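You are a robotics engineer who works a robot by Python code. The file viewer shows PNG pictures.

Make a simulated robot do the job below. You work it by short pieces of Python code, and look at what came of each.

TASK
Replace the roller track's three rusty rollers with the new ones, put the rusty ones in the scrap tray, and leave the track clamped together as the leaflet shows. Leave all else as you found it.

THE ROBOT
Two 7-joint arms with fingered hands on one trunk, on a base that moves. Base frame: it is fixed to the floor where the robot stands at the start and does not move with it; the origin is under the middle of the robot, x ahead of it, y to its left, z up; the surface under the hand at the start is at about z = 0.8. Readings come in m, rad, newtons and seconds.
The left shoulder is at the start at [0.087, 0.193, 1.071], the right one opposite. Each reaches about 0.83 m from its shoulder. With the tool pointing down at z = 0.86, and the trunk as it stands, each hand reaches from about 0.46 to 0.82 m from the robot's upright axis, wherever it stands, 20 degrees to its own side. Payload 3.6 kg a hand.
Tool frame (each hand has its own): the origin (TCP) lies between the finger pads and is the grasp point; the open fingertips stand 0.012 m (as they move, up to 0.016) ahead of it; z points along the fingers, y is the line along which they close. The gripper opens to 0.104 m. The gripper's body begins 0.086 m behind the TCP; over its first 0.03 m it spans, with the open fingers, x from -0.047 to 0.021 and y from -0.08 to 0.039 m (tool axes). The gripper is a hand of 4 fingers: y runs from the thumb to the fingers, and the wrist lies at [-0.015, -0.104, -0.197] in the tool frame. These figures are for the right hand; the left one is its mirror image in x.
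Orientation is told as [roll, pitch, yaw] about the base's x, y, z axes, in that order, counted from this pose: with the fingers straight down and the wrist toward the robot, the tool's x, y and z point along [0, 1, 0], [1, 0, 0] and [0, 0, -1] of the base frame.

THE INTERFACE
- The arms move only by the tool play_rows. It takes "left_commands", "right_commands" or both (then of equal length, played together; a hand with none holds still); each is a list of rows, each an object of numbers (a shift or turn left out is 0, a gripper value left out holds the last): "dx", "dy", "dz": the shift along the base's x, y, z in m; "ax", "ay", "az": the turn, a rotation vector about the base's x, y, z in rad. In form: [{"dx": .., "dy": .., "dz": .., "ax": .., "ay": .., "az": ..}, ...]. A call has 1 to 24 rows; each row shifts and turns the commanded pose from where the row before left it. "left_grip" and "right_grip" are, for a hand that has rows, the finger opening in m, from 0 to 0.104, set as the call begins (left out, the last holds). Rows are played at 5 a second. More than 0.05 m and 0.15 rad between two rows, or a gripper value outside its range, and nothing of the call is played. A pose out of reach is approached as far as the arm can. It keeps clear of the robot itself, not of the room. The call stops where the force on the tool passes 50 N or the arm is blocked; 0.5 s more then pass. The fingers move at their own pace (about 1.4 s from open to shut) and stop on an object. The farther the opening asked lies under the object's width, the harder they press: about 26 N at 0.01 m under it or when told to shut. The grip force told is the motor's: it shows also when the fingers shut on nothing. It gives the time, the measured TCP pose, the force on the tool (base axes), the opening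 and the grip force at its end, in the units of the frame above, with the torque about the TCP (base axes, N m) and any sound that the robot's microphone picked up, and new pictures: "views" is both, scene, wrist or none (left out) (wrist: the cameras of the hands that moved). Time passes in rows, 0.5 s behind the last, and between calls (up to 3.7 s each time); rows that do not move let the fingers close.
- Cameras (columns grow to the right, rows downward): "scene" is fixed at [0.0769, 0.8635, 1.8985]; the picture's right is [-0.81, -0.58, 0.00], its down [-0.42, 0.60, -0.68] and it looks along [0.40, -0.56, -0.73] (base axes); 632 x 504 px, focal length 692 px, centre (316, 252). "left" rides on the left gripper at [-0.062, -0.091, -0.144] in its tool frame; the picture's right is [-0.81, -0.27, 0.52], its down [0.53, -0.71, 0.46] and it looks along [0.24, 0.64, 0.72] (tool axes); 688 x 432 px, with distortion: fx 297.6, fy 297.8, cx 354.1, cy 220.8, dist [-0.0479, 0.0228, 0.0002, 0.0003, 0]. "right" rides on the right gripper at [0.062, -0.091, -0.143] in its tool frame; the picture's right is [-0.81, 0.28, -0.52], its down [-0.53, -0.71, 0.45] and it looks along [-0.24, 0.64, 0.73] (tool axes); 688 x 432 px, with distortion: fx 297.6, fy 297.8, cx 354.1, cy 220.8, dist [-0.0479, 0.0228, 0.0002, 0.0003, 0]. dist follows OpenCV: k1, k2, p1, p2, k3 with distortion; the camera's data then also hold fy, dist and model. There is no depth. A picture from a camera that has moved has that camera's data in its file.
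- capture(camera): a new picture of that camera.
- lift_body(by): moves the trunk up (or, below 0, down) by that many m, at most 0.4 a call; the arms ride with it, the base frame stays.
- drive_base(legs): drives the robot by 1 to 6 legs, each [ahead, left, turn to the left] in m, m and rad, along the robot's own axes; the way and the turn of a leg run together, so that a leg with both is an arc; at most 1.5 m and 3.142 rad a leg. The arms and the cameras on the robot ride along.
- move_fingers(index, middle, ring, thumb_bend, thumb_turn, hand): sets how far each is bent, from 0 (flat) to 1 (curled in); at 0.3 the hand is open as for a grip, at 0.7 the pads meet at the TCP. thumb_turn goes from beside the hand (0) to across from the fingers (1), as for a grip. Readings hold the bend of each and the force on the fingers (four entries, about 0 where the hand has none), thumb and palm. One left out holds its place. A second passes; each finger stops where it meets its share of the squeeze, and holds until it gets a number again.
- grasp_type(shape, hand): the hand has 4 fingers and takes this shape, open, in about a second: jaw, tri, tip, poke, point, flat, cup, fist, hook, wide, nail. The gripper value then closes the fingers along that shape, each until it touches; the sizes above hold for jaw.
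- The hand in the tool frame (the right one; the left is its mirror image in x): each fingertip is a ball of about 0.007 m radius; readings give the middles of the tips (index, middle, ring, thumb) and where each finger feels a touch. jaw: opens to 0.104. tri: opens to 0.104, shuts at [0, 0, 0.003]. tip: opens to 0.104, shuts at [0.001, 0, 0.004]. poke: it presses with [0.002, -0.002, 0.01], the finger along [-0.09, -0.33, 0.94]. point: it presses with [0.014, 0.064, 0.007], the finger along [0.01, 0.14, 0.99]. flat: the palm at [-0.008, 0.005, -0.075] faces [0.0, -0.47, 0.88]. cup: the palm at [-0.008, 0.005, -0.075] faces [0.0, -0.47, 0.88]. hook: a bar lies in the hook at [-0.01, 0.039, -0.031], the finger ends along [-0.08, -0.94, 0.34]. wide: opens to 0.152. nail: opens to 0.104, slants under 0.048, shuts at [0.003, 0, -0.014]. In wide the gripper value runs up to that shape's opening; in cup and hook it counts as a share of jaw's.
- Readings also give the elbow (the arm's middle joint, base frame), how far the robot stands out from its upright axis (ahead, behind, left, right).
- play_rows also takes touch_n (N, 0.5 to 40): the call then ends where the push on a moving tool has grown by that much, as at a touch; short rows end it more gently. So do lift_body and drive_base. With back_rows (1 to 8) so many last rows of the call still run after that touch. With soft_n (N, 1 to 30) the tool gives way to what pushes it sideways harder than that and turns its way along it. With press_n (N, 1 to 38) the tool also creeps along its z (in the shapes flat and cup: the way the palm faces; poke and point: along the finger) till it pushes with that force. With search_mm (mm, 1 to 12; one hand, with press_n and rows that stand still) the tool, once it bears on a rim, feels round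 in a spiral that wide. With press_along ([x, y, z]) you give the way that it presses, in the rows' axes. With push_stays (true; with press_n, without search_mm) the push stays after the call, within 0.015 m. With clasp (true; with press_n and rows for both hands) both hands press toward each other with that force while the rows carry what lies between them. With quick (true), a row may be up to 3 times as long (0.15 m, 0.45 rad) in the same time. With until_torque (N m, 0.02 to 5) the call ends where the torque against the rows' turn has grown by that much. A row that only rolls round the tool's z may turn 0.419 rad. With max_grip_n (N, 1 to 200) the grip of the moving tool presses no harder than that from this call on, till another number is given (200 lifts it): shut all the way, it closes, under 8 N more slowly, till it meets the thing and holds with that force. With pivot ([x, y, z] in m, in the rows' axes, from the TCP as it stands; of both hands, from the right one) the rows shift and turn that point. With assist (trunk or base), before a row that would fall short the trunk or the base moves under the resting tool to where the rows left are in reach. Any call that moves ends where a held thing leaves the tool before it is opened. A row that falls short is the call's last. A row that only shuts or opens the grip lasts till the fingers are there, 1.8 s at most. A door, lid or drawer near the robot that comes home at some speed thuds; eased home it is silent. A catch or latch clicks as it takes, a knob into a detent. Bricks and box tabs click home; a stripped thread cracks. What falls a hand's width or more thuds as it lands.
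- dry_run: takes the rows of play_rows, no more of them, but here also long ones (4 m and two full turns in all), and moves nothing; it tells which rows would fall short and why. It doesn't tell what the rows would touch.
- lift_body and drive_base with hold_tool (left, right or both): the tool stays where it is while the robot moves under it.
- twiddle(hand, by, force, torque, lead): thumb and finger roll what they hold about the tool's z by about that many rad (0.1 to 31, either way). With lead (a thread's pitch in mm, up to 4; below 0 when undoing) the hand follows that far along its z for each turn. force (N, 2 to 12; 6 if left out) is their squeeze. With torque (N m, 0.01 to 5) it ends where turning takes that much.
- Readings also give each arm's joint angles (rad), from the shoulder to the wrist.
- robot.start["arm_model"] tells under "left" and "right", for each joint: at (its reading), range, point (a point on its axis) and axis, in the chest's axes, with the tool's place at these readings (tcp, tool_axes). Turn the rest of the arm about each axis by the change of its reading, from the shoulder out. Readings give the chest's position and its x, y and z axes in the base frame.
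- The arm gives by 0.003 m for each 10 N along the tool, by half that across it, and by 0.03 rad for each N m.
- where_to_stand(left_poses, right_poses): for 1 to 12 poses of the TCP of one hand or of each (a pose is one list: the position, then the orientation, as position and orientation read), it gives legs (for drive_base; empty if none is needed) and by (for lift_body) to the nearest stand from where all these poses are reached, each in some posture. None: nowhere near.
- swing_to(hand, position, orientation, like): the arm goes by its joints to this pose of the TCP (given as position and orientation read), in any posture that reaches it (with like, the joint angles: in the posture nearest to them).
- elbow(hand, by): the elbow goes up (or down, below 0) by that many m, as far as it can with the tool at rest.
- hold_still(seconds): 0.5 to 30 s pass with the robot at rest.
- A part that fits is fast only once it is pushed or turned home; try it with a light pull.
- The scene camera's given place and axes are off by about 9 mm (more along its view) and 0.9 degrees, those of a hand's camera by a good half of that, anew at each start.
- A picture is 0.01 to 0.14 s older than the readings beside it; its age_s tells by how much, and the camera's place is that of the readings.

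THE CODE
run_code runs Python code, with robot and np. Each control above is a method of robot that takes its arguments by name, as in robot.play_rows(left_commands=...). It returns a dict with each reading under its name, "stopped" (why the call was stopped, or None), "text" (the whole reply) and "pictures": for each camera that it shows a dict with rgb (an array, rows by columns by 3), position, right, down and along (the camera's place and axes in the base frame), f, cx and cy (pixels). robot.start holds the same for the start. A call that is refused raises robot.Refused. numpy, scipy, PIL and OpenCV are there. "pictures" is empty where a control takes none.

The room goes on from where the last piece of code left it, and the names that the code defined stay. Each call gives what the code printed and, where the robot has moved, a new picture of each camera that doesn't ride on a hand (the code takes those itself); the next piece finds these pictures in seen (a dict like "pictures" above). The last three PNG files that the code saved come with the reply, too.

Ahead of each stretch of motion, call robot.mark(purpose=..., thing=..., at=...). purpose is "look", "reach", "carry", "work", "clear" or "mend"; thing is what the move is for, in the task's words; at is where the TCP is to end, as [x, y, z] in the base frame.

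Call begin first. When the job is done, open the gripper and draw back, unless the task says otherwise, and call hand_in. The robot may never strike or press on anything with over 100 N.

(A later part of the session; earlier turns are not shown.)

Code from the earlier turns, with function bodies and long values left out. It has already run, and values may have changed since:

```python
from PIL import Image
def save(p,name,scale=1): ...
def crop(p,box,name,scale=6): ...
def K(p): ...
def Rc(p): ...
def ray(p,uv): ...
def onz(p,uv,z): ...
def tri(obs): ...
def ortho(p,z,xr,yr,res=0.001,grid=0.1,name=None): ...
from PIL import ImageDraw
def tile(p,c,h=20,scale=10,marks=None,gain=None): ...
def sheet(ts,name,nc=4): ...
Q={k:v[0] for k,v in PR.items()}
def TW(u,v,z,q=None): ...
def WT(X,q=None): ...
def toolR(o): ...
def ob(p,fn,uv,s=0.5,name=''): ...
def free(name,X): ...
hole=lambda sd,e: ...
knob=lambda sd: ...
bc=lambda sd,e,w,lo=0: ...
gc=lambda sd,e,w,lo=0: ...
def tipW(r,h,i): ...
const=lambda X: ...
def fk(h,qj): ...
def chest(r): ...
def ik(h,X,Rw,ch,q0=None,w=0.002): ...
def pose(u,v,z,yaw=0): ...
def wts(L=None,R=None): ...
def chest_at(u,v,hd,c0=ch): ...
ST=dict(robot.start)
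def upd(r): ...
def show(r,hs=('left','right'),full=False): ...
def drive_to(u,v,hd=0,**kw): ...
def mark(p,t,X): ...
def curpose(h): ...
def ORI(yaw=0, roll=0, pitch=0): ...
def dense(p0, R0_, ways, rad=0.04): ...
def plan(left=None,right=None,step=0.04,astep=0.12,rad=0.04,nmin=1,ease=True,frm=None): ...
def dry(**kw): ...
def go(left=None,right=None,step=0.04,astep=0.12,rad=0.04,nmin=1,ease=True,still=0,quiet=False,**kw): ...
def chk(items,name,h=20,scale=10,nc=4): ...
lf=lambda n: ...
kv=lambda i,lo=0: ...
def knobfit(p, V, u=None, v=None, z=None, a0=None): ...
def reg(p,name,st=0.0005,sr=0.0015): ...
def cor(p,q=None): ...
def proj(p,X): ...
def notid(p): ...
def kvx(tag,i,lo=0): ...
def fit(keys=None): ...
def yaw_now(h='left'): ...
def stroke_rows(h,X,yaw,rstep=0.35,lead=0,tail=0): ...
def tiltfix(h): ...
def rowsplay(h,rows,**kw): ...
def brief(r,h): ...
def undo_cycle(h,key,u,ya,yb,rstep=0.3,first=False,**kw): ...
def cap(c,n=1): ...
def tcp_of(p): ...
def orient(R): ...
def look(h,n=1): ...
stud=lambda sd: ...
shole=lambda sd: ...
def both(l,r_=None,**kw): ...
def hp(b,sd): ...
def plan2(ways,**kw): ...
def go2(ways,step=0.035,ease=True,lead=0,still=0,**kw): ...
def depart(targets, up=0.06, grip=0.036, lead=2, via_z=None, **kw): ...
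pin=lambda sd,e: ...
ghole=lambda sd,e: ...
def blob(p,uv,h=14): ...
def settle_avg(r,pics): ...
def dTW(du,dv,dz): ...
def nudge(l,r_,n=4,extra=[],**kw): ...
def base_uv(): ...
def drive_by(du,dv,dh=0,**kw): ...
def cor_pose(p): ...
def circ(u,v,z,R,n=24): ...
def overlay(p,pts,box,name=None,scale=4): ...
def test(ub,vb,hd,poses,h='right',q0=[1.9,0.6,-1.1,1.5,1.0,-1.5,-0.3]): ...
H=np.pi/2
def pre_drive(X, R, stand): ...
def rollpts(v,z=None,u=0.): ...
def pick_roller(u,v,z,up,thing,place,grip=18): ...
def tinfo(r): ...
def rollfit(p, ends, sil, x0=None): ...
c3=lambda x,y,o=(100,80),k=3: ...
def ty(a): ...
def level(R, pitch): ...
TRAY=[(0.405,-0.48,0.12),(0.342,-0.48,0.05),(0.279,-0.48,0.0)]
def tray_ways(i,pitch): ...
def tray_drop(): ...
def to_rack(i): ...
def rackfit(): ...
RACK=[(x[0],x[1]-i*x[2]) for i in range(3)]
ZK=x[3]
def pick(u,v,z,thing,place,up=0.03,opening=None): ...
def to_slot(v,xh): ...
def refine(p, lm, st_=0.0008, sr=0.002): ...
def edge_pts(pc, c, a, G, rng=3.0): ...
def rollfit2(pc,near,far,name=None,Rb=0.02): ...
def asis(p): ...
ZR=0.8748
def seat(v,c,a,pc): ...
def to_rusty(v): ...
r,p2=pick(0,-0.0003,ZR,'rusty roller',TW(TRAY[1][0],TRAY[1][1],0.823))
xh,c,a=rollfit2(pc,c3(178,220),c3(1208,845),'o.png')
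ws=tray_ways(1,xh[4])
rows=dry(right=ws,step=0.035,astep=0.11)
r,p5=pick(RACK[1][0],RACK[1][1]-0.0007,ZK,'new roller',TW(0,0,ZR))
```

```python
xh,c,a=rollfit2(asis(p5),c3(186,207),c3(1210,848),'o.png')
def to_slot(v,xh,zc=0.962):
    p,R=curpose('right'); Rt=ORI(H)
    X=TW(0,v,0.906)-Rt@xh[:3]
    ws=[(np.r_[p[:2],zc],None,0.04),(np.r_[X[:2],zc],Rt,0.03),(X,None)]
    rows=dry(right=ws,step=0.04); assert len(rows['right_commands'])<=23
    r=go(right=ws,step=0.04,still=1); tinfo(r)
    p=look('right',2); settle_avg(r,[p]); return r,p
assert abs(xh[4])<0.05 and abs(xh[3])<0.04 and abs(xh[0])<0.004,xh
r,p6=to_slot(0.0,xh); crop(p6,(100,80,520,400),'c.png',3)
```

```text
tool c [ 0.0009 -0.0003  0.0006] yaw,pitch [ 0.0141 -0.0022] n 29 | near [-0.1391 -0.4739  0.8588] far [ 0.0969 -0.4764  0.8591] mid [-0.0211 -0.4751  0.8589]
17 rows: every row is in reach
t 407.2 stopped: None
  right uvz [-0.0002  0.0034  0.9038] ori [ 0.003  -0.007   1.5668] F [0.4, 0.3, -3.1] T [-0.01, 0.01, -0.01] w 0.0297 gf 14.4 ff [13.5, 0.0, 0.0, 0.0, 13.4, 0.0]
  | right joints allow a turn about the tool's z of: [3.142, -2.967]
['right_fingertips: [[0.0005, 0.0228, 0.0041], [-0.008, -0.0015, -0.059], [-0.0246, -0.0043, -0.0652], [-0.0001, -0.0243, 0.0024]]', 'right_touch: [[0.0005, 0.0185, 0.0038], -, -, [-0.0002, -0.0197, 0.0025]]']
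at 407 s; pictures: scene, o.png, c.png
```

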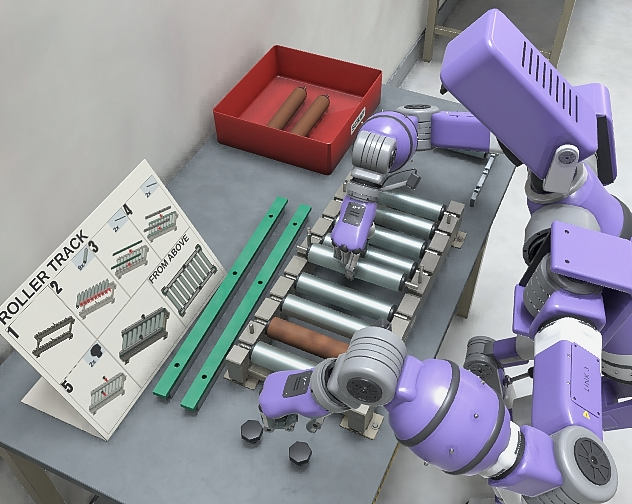

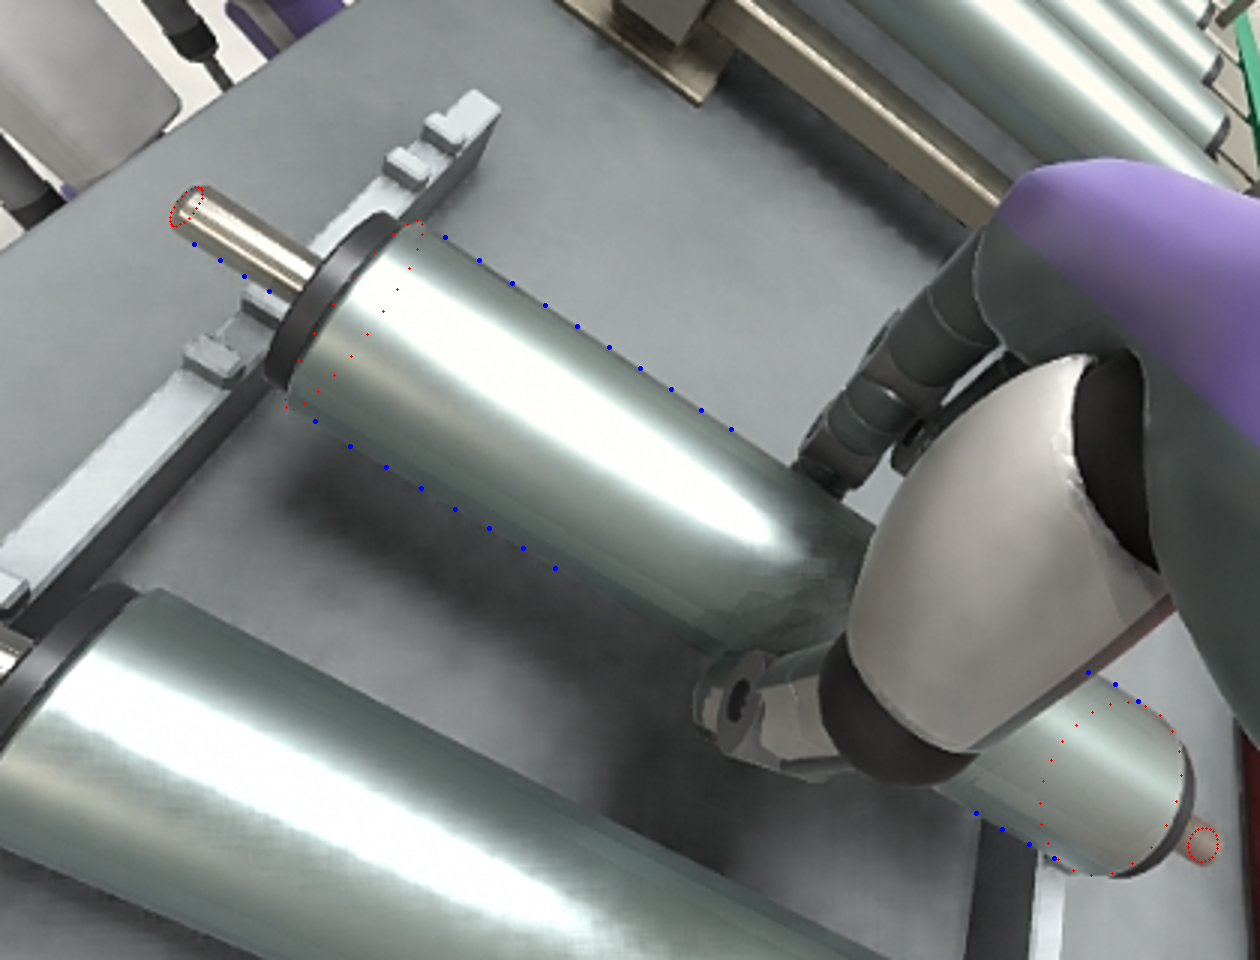

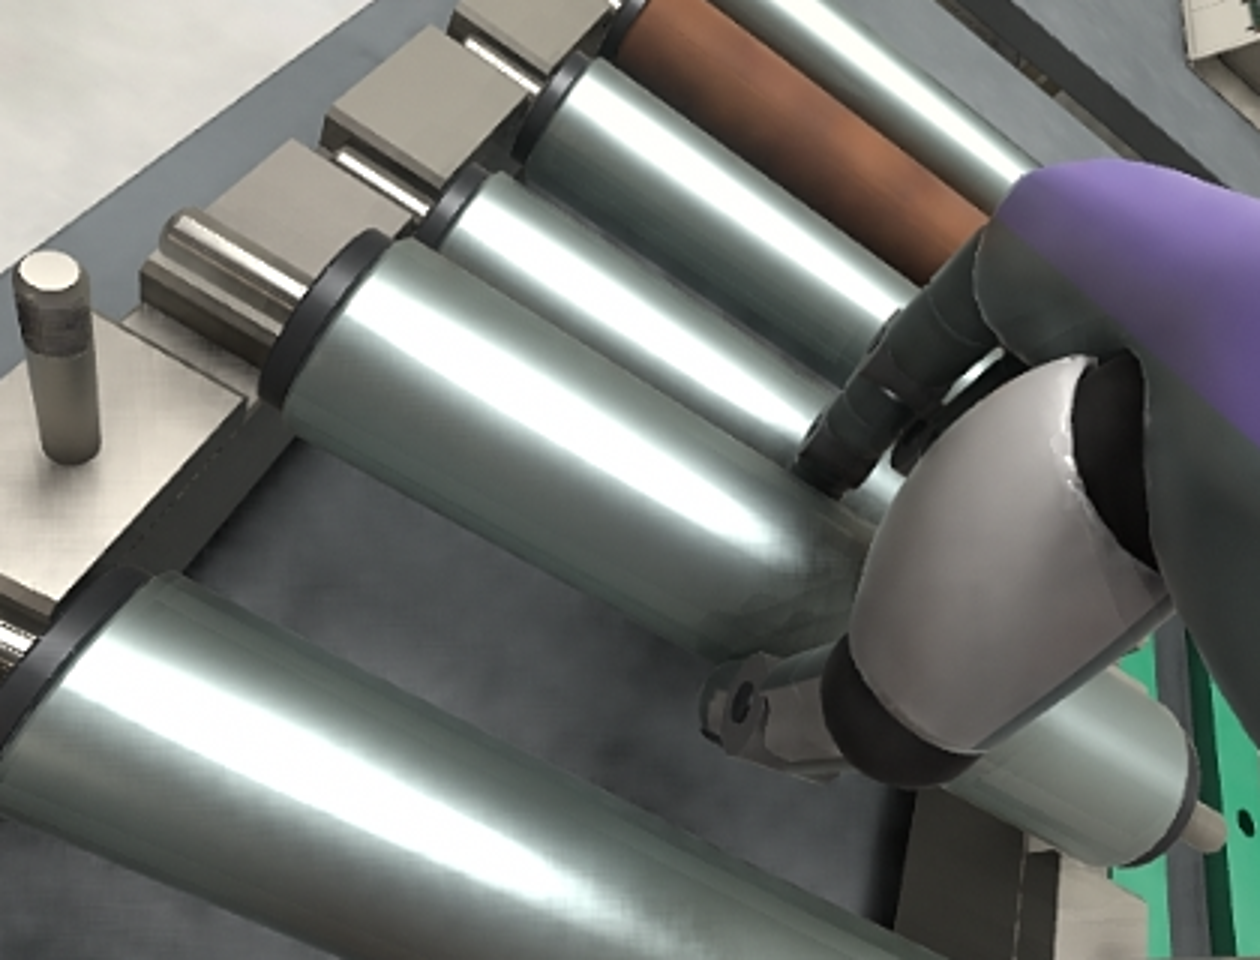

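```python
for p_,uv in ((p2,c3(62,262)),(p6,c3(49,271))):
    print('stud seen',np.round(uv,1),'model',np.round(proj(cor(notid(p_)),stud(-1)(Q)),1),'tcp',WT(tcp_of(p_)[0]))
# landmarks: stud top, axle ends of the neighbours, strip hole
pc6=refine(p6,[(stud(-1)(Q),np.array(c3(49,271)),0.7)])
xh,c,a=rollfit2(pc6,c3(177,229),c3(1212,832),'o.png')
xh_,c_,a_=rollfit2(asis(p6),c3(177,229),c3(1212,832))
pc2=refine(p2,[(stud(-1)(Q),np.array(c3(62,262)),0.7)]); _=rollfit2(pc2,c3(178,220),c3(1208,845))
def slotpts(v):
    P=[]
    for u in (-0.133,-0.103,0.103,0.133):
        for dv in (-0.0055,0.0055): P.append(TW(u,v+dv,0.882))
    return P
o=dict(pc6); im=Image.fromarray(p6['rgb']).crop((100,80,540,400)).resize((1320,960),Image.BICUBIC); d=ImageDraw.Draw(im)
for uv in proj(pc6,np.array(slotpts(0)+slotpts(0.06))): u_,v_=(uv-[100,80])*3; d.ellipse([u_-2,v_-2,u_+2,v_+2],fill=(255,0,0))
im.save('c.png')
```

```text
stud seen [120.7 167.3] model [123.  165.6] tcp [0.0018 0.0005 0.9057]
stud seen [116.3 170.3] model [119.5 168.5] tcp [0.0014 0.0027 0.9047]
pose fix [ 0.0002  0.001   0.0003 -0.0003  0.0002 -0.0006] res [ 0.3 -0.3] tcp [0.0017 0.0037 0.905 ]
tool c [ 0.0005 -0.0008  0.0003] yaw,pitch [-0.0075  0.0255] n 28 | near [-0.1167  0.0023  0.9024] far [0.1192 0.0033 0.907 ] mid [0.0012 0.0028 0.9047]
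tool c [ 0.0005 -0.0008  0.0003] yaw,pitch [-0.0075  0.0255] n 28 | near [-0.1171  0.0013  0.9021] far [0.1188 0.0025 0.9068] mid [0.0009 0.0019 0.9044]
pose fix [ 0.0001  0.0008  0.0003 -0.0002  0.0002 -0.0005] res [ 0.2 -0.2] tcp [0.002  0.0013 0.906 ]
tool c [ 0.0008 -0.0011  0.0013] yaw,pitch [0.0018 0.006 ] n 33 | near [-0.1167  0.0007  0.9039] far [ 0.1193 -0.0003  0.9054] mid [0.0013 0.0002 0.9047]
at 407 s; pictures: o.png, c.png
```

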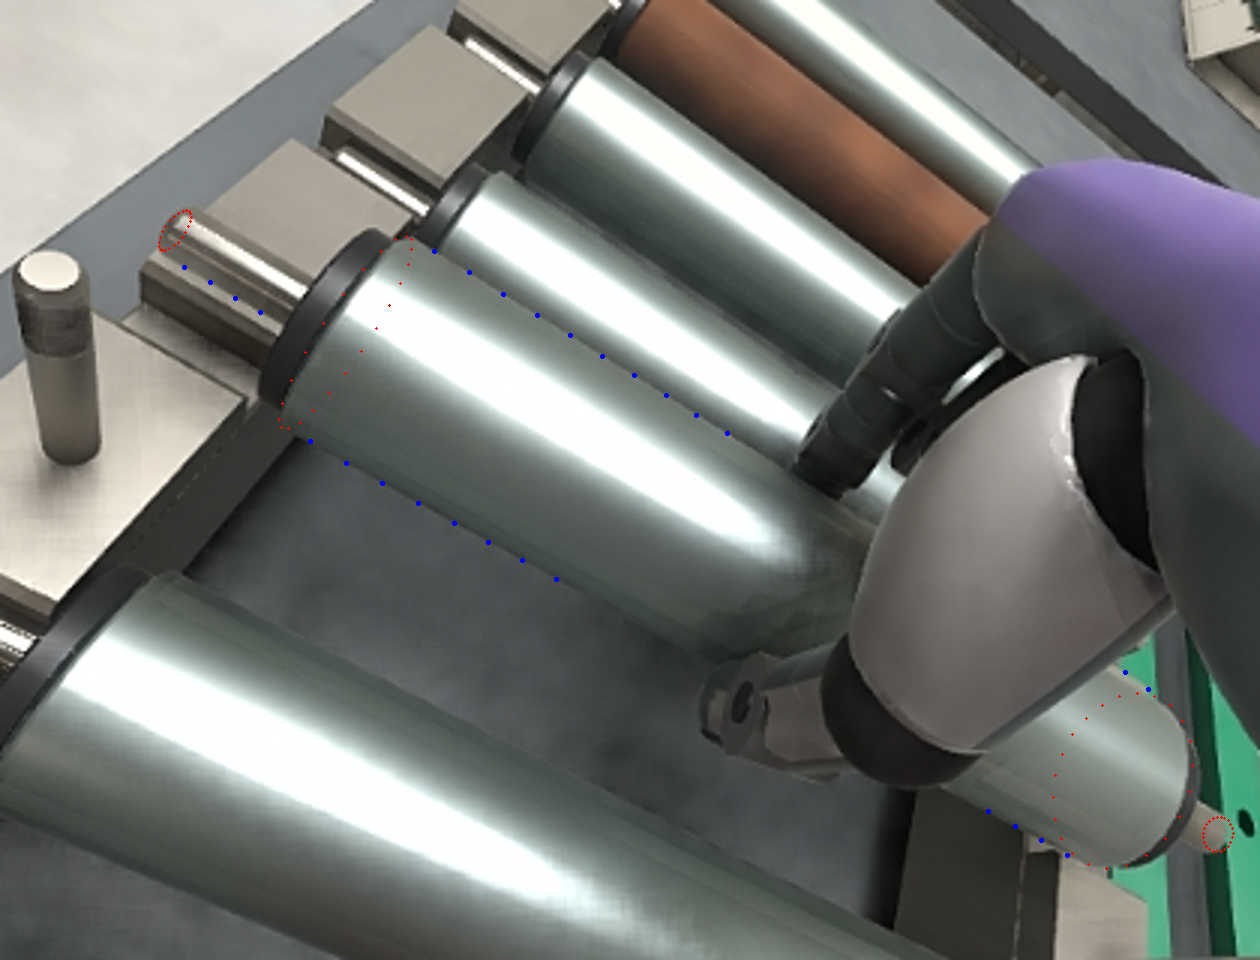

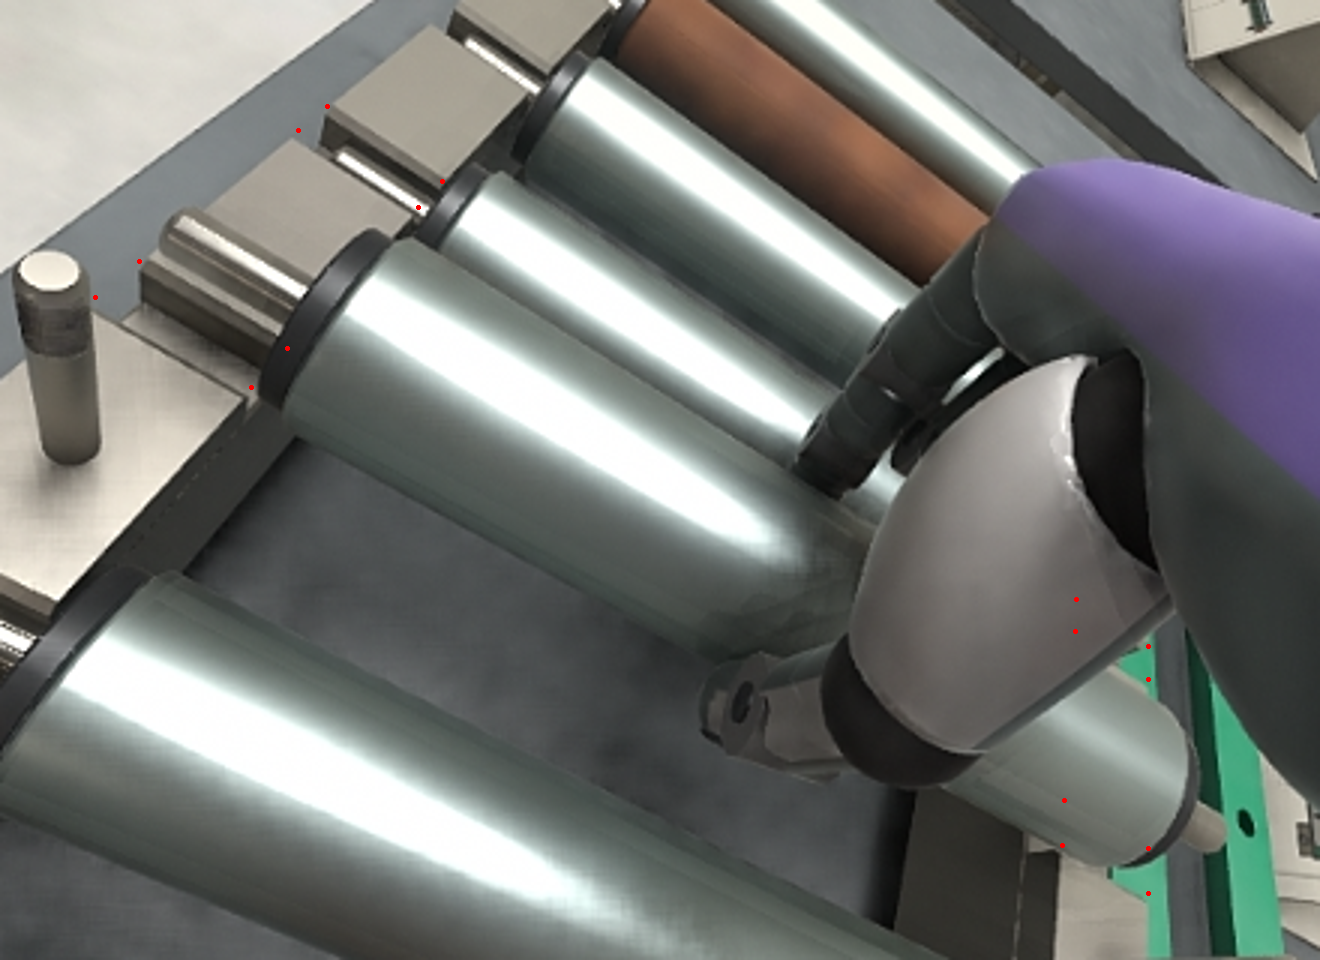

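```python
r,p7=seat(0.0,c,a,pc6); crop(p7,(100,80,540,400),'c.png',3)
```

```text
shift [-0.0007 -0.0032 -0.0269] turn [-0.0034  0.0192 -0.0042]
t 409.8 None [ 0.001  -0.0001  0.8763] [0.019  0.     1.5708] F [0.2, -0.7, -1.6] None T [-0.02, 0.02, -0.01] w 0.0298 gf 13.8 []
['right_fingertips: [[0.0005, 0.0228, 0.0041], [-0.008, -0.0015, -0.059], [-0.0246, -0.0043, -0.0652], [-0.0001, -0.0243, 0.0024]]', 'right_touch: [[-0.0003, 0.0186, 0.0034], -, -, [-0.0003, -0.0201, 0.0029]]']
at 410 s; pictures: scene, c.png
```

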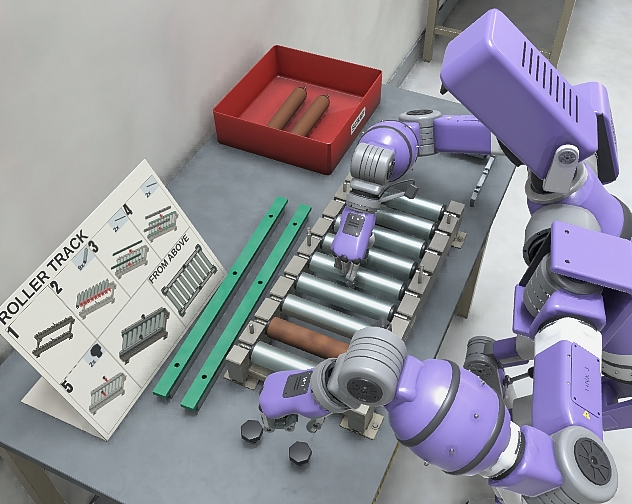

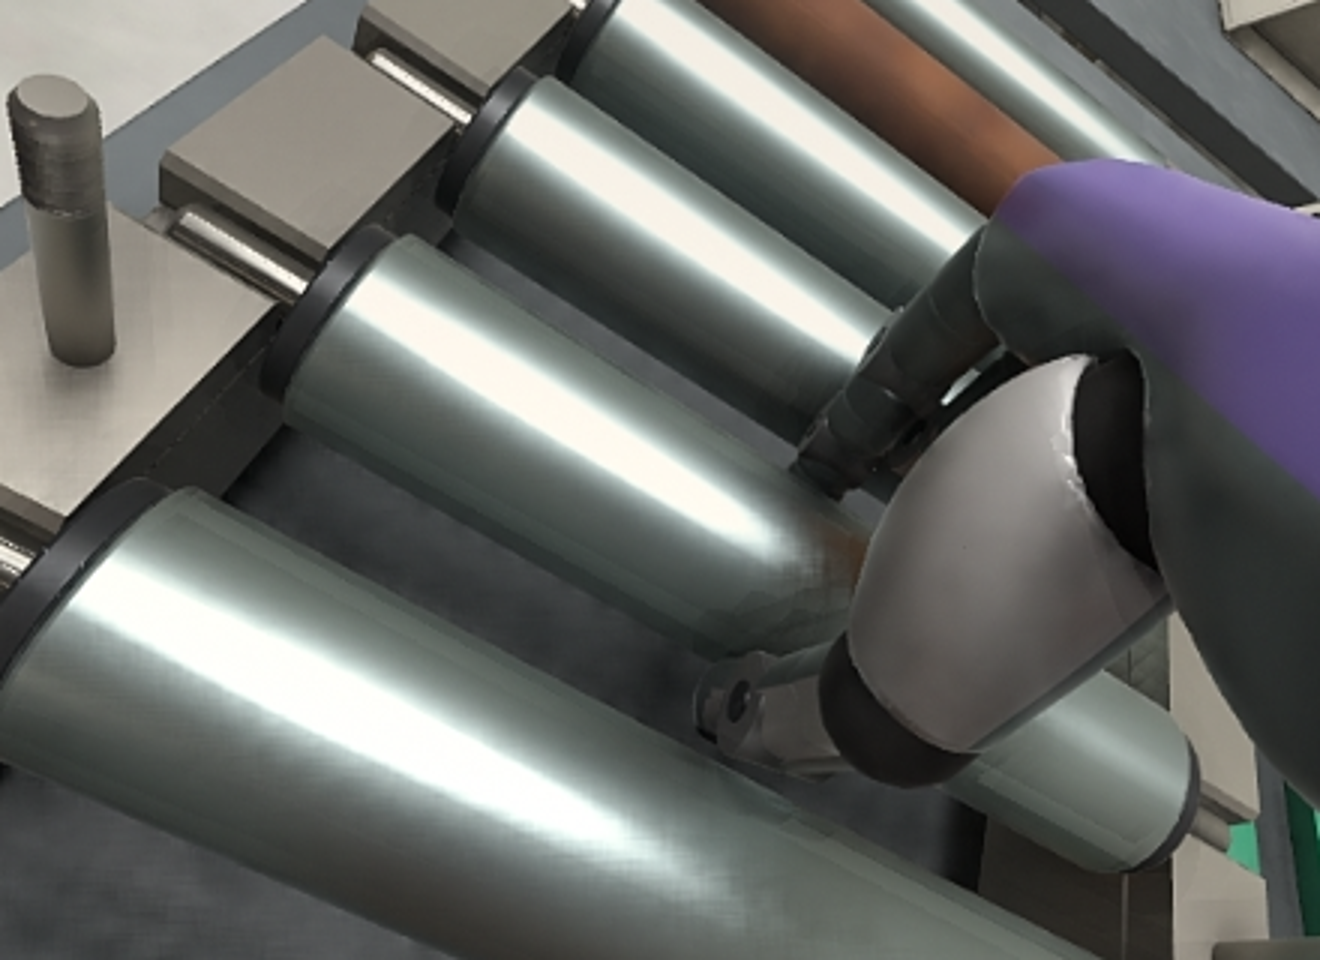

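```python
p1=to_rusty(0.18)
overlay(p1,np.concatenate([rollpts(v) for v in (0.12,0.18,0.24)]+[[pin(1,1)(Q),pin(-1,1)(Q)]]),(60,30,540,420),'o.png',3)
print(WT(np.array(ST['right_position'])))
```

```text
t 413.6 stopped: None
  right uvz [-0.0019  0.1791  0.9237] ori [0.004  0.002  1.5718] F [-0.1, 0.7, 0.2] T [-0.02, 0.01, 0.02] w 0.0444 gf 0.0 ff [0.0, 0.0, 0.0, 0.0, 0.0, 0.0]
  | right joints allow a turn about the tool's z of: [1.396, -0.873]
[-0.0014  0.179   0.9237]
at 414 s; pictures: scene, o.png
```

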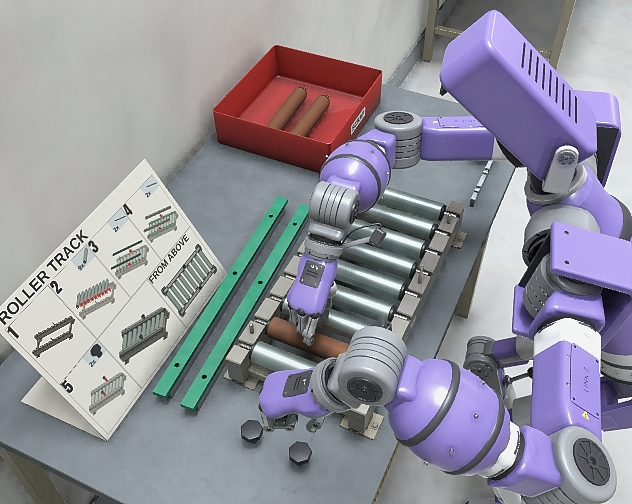

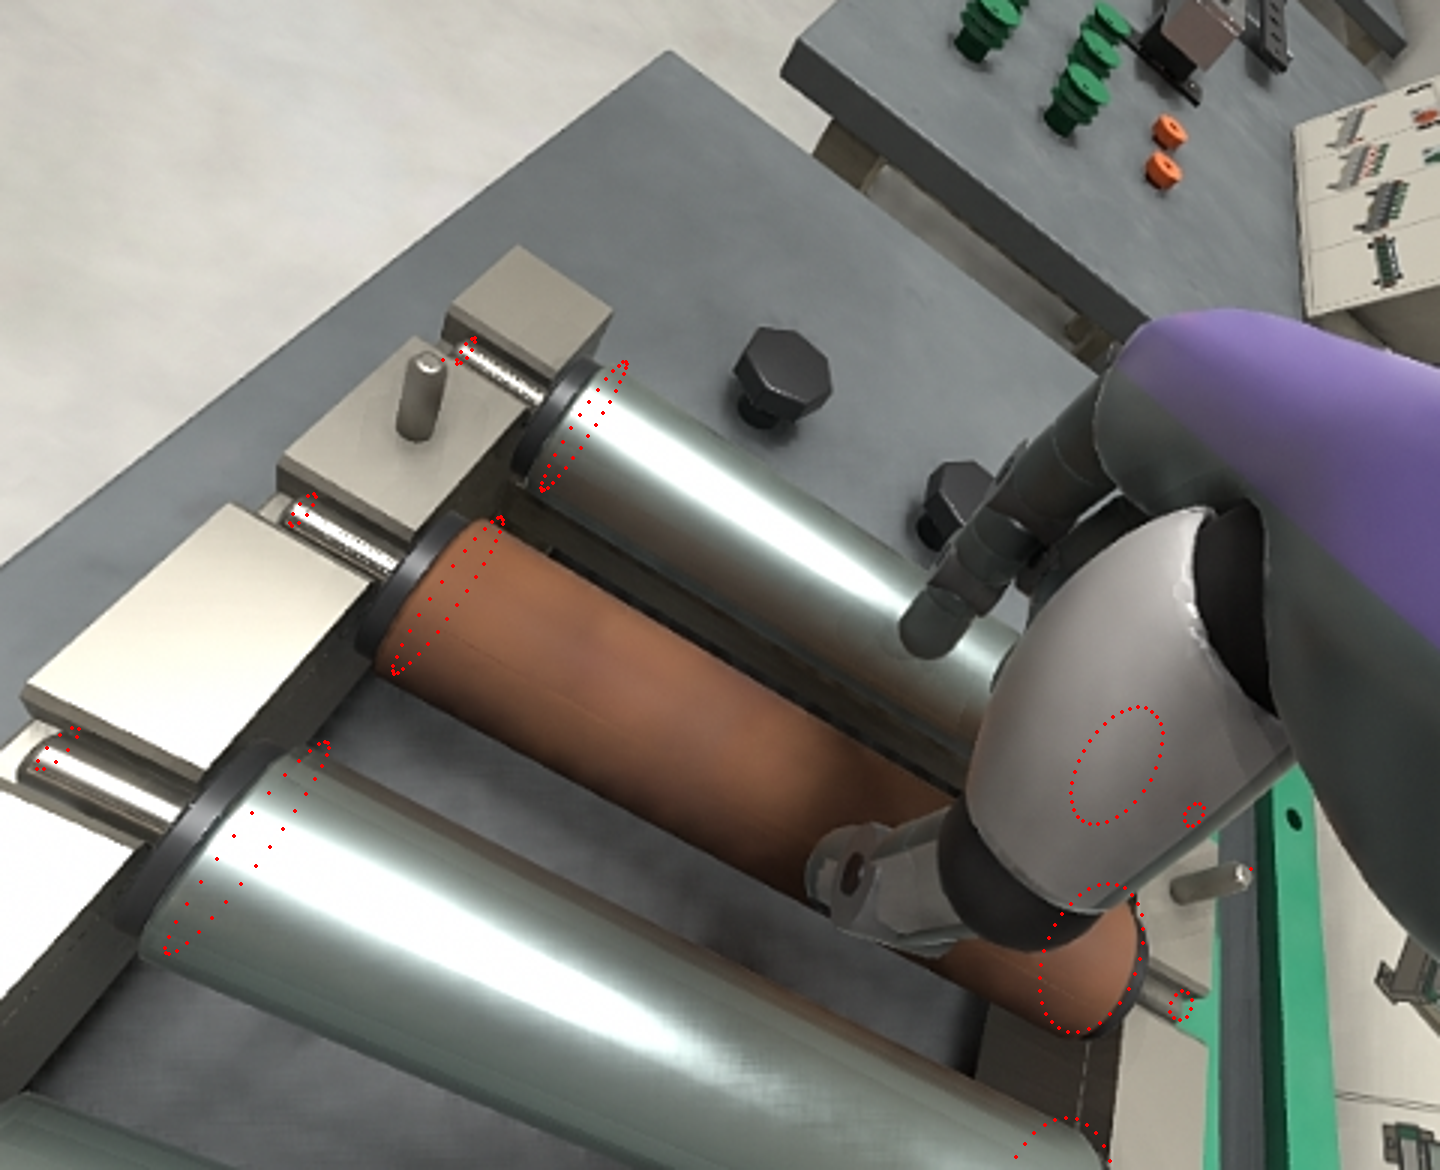

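```python
c60=lambda x,y:np.array(c3(x,y,(60,30)))
pc1=refine(p1,[(pin(-1,1)(Q),c60(428,362),0.6),(pin(1,1)(Q),c60(1242,877),0.8)],st_=0.0015,sr=0.003)
off=WT(pc1['tcp'])-WT(np.array(ST['right_position'])); print('true-minus-read',off)
r,p2=pick(-off[0],0.18-off[1],ZR-off[2]-0.0005,'rusty roller',TW(TRAY[2][0],TRAY[2][1],0.823))
if p2 is not None:
    crop(p2,(100,80,540,400),'c.png',3)
```

```text
pose fix [ 0.0015  0.0025  0.0007  0.0005 -0.0014  0.0012] res [ 0.2  0.3  0.4 -0.8] tcp [0.001  0.1812 0.9243]
true-minus-read [0.0024 0.0022 0.0007]
t 416.2 stopped: None
  right uvz [-0.0014  0.1783  0.8742] ori [-0.002  -0.004   1.5708] F [0.1, 1.1, 1.2] T [-0.01, -0.04, -0.03] w 0.043 gf 0.1 ff [1.3, 0.1, 0.0, 0.1, 2.1, 0.1]
  | right joints allow a turn about the tool's z of: [1.396, -0.873]
t 417.6 None [-0.0015  0.1786  0.873 ] [-0.002  -0.004   1.5708] F [0.6, 0.5, 0.3] [0.14, 0.53, 0.53] T [-0.02, -0.01, -0.05] w 0.0342 gf 14.1 []
['right_fingertips: [[0.0013, 0.0229, 0.0034], [-0.0088, -0.0032, -0.0536], [-0.0249, -0.0072, -0.0623], [0.0002, -0.0242, 0.0031]]', 'right_touch: [[0.0012, 0.0195, 0.0026], -, -, [-0.0001, -0.0187, 0.0021]]']
t 419.4 None [-0.0023  0.1784  0.903 ] [-0.002  -0.004   1.5708] F [0.2, -0.1, -4.1] None T [-0.01, -0.01, -0.01] w 0.0336 gf 15.2 []
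['right_fingertips: [[0.0013, 0.0229, 0.0034], [-0.0081, -0.0023, -0.0592], [-0.0249, -0.005, -0.0651], [0.0002, -0.0242, 0.0031]]', 'right_touch: [[0.0012, 0.0191, 0.0028], -, -, [0.0007, -0.0194, 0.002]]']
at 419 s; pictures: scene, c.png
```

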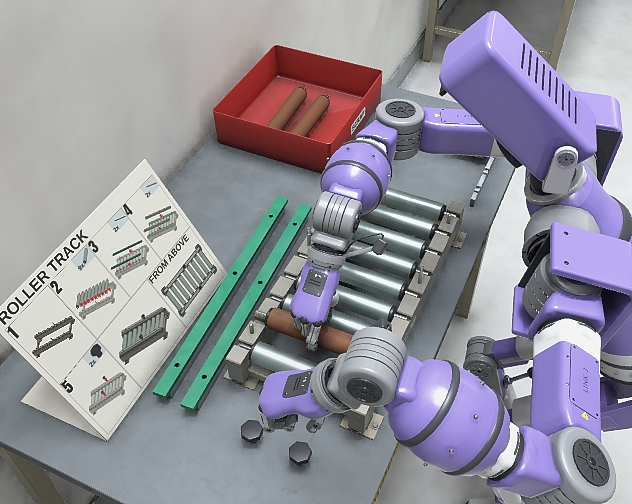

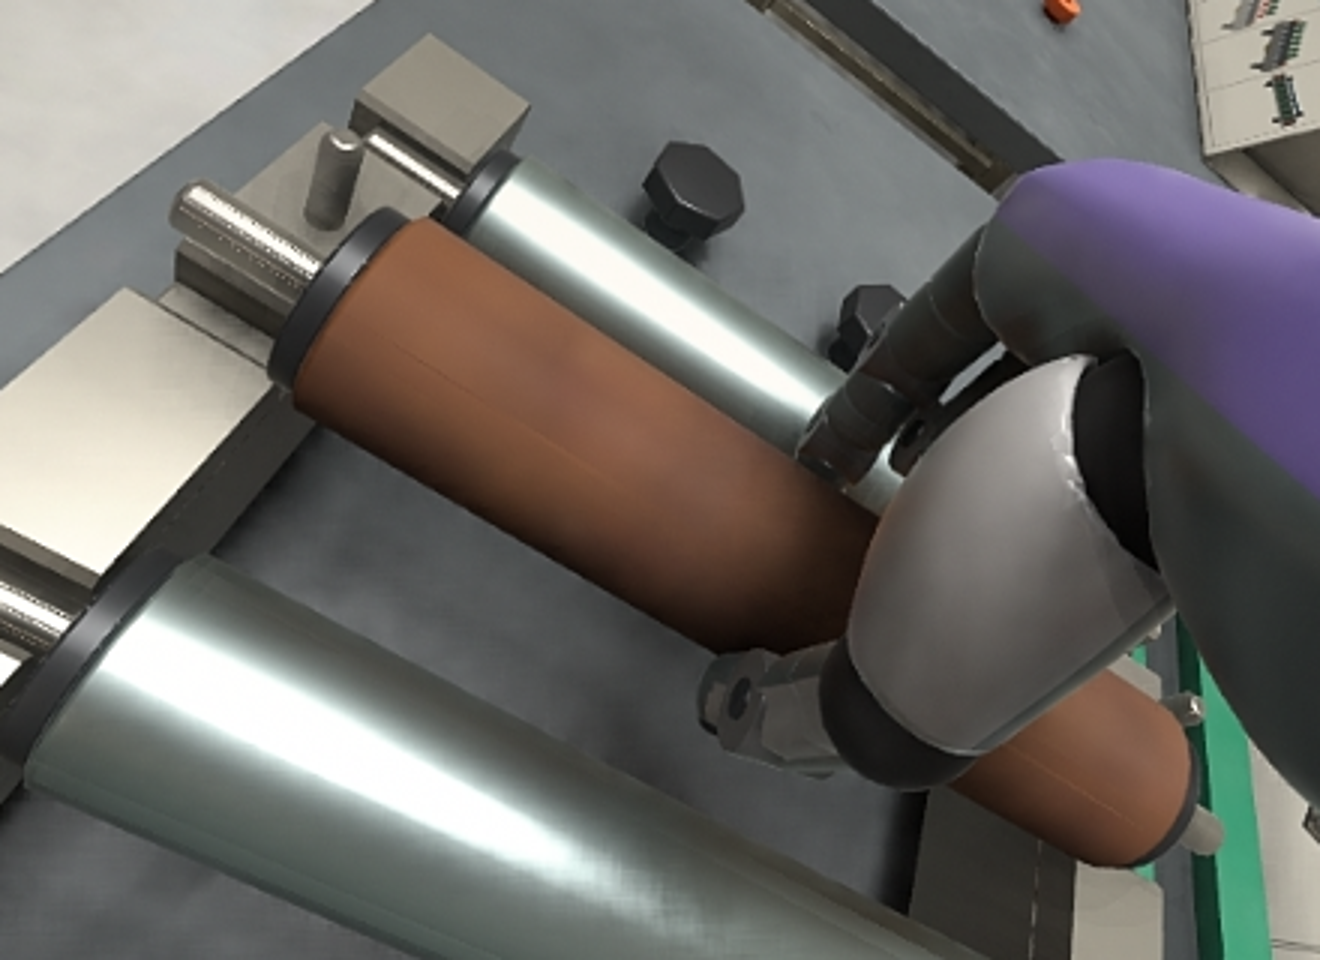

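```python
xh,c,a=rollfit2(asis(p2),c3(184,202),c3(1212,835),'o.png')
ps=cap('scene',2); crop(ps,(200,30,400,190),'c.png',5)
for uv in ((330,172),(381,100),(276,75)): print(WT(onz(cor(ps),np.array(uv),0.803)))
for uv in ((330,144),(382,71),(276,45),(213,110)): print('top',WT(onz(cor(ps),np.array(uv),0.898)))
TRAY[2]=(0.277,-0.48,0.0)
ws=tray_ways(2,xh[4]); rows=dry(right=ws,step=0.042,astep=0.11)
```

```text
tool c [ 0.     -0.0001 -0.0019] yaw,pitch [-0.0032 -0.0143] n 32 | near [-0.1196  0.1774  0.9056] far [0.1164 0.1776 0.9031] mid [-0.0016  0.1775  0.9043]
[ 0.2103 -0.338   0.803 ]
[ 0.2081 -0.6681  0.803 ]
[ 0.524  -0.6578  0.803 ]
top [ 0.2059 -0.3267  0.898 ]
top [ 0.2082 -0.6599  0.898 ]
top [ 0.5195 -0.6595  0.898 ]
top [ 0.5212 -0.3284  0.898 ]
23 rows: every row is in reach
at 419 s; pictures: scene, o.png, c.png
```

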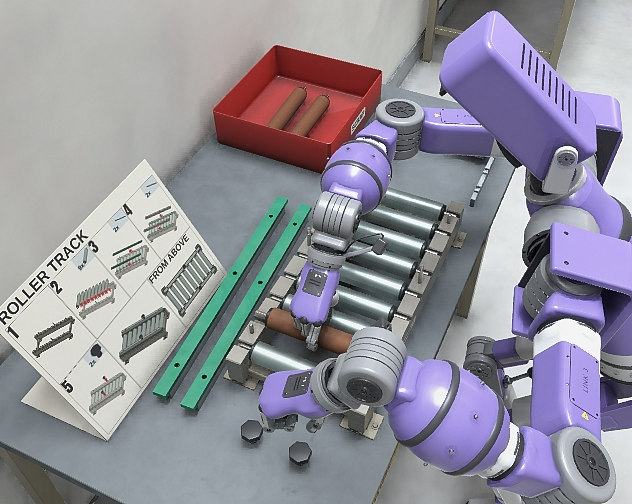

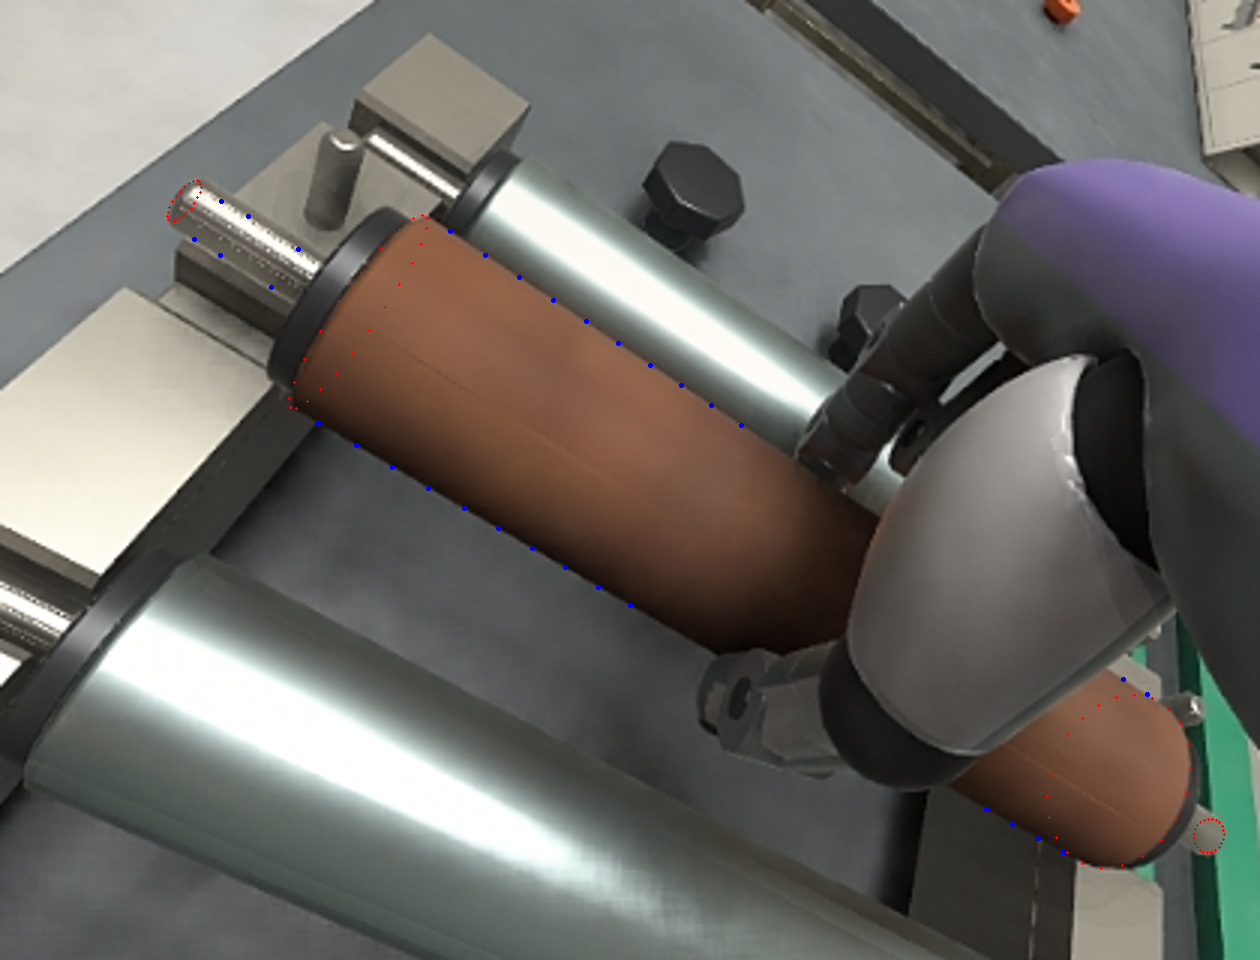

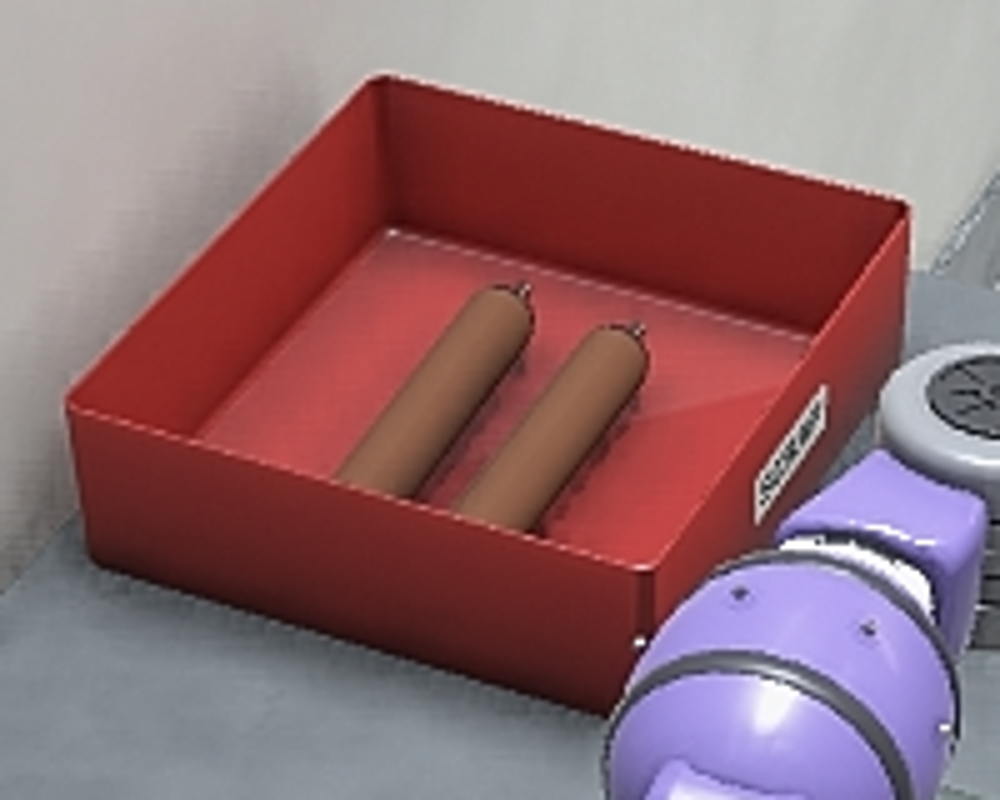

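```python
TRAY[2]=(0.279,-0.48,-0.07)
ws=tray_ways(2,xh[4]); ws[-1]=(TW(0.279,-0.48,0.845),None); rows=dry(right=ws,step=0.042,astep=0.11)
assert 'every row' in robot.dry_run(**rows)['text'] and len(rows['right_commands'])<=24
r=upd(robot.play_rows(**rows)); show(r,['right']); tinfo(r)
p3=look('right',2); save(p3,'r.png',2)
```

```text
23 rows: every row is in reach
t 424.3 stopped: None
  right uvz [ 0.2775 -0.4825  0.8454] ori [-0.01    0.069  -0.0022] F [0.3, 0.0, -3.3] T [0.02, -0.01, -0.01] w 0.0335 gf 13.8 ff [12.5, 0.1, 0.0, 0.1, 12.0, 0.0]
  | right joints allow a turn about the tool's z of: [1.92, -1.047]
['right_fingertips: [[0.0013, 0.0229, 0.0034], [-0.0081, -0.0023, -0.0592], [-0.0249, -0.005, -0.0651], [0.0002, -0.0242, 0.0031]]', 'right_touch: [[0.0009, 0.0182, 0.0032], -, -, [-0.0006, -0.0194, 0.0022]]']
at 424 s; pictures: scene, r.png
```

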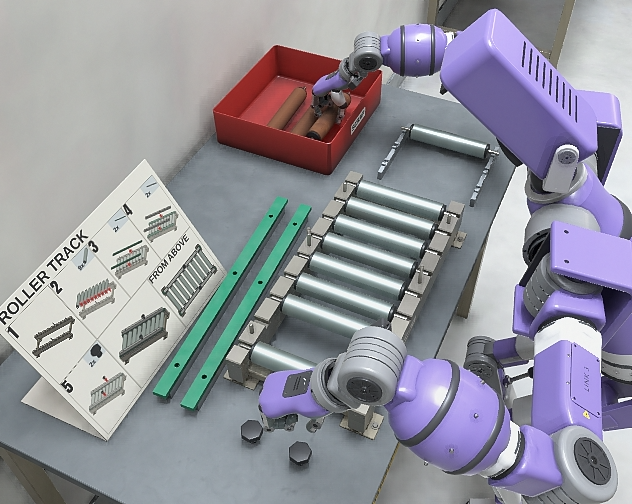

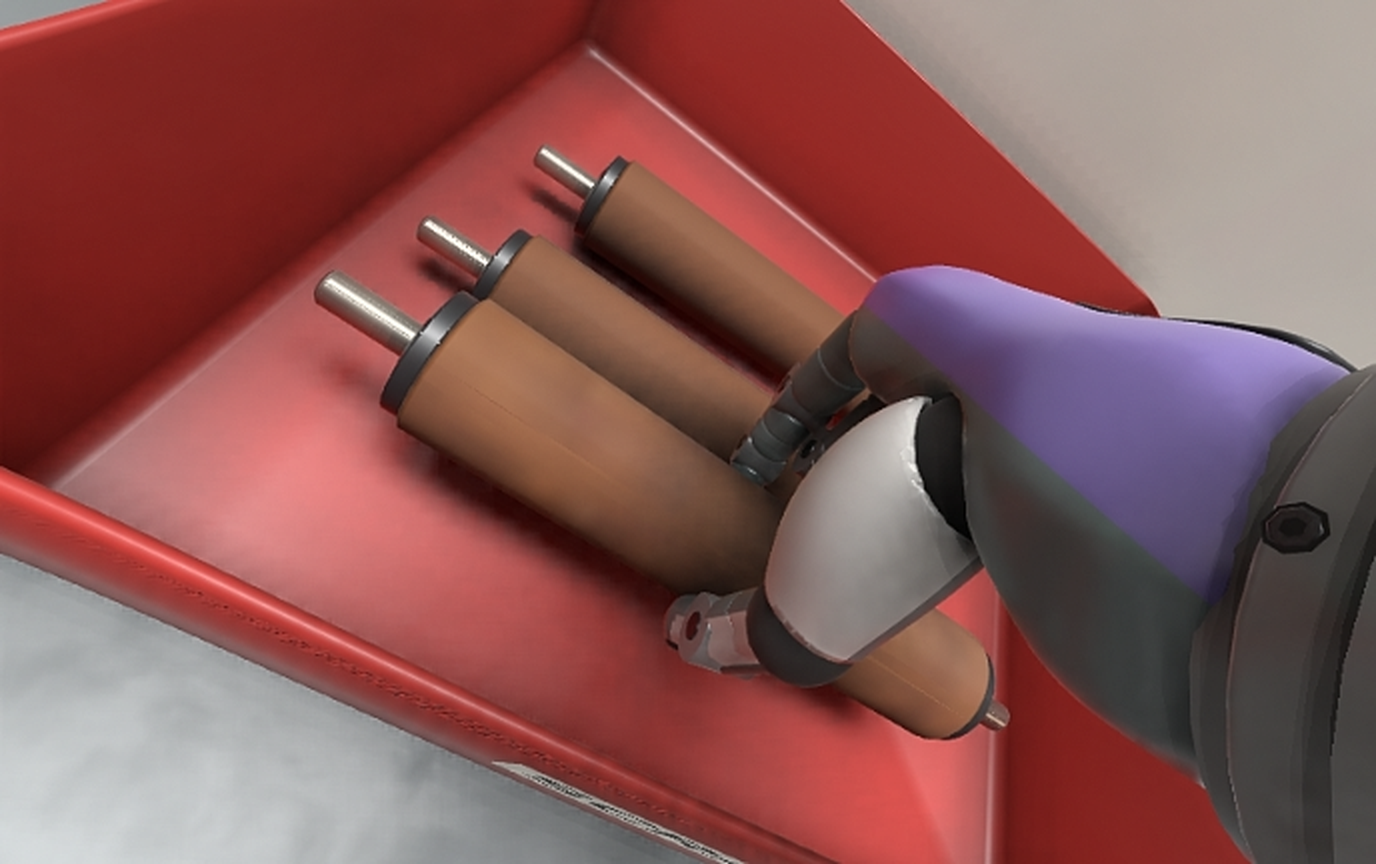

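```python
r=rowsplay('right',[dict(dz=-0.005)]*3+[dict(dz=-0.0025)]*6,touch_n=3.5); brief(r,'right'); tinfo(r)
if r['right_position'][2]<0.8245:
    mark('clear','rusty roller',np.r_[ST['right_position'][:2],0.955])
    p4=to_rack(2); save(p4,'r.png',2)
    overlay(p4,np.concatenate([rollpts(RACK[i][1],ZK,RACK[i][0]) for i in (2,)]),(60,30,540,420),'o.png',3)
```

```text
t 426.5 stopped in row 8 (right hand): the force on the tool changed by as much as was asked; the commanded pose now lies on the row's line, as far along as the tool got [ 0.279  -0.481   0.8216] [-0.012   0.065   0.0008] F [-0.6, 0.0, -1.7] None T [-0.03, 0.01, -0.01] w 0.0333 gf 13.9 []
['right_fingertips: [[0.0014, 0.0218, 0.0037], [-0.0081, -0.0023, -0.0592], [-0.0249, -0.005, -0.0651], [0.0002, -0.0242, 0.0031]]', 'right_touch: [[0.001, 0.0194, 0.0033], -, -, [0.0004, -0.0189, 0.0017]]']
t 431.9 stopped: None
  right uvz [-0.0184 -0.5429  0.8832] ori [-0.001   0.006   1.5718] F [-0.4, 0.3, 0.4] T [0.0, -0.01, -0.01] w 0.0465 gf 0.0 ff [0.1, 0.1, 0.1, 0.0, 0.0, 0.0]
  | right joints allow a turn about the tool's z of: [2.094, -0.873]
at 432 s; pictures: scene, r.png, o.png
```

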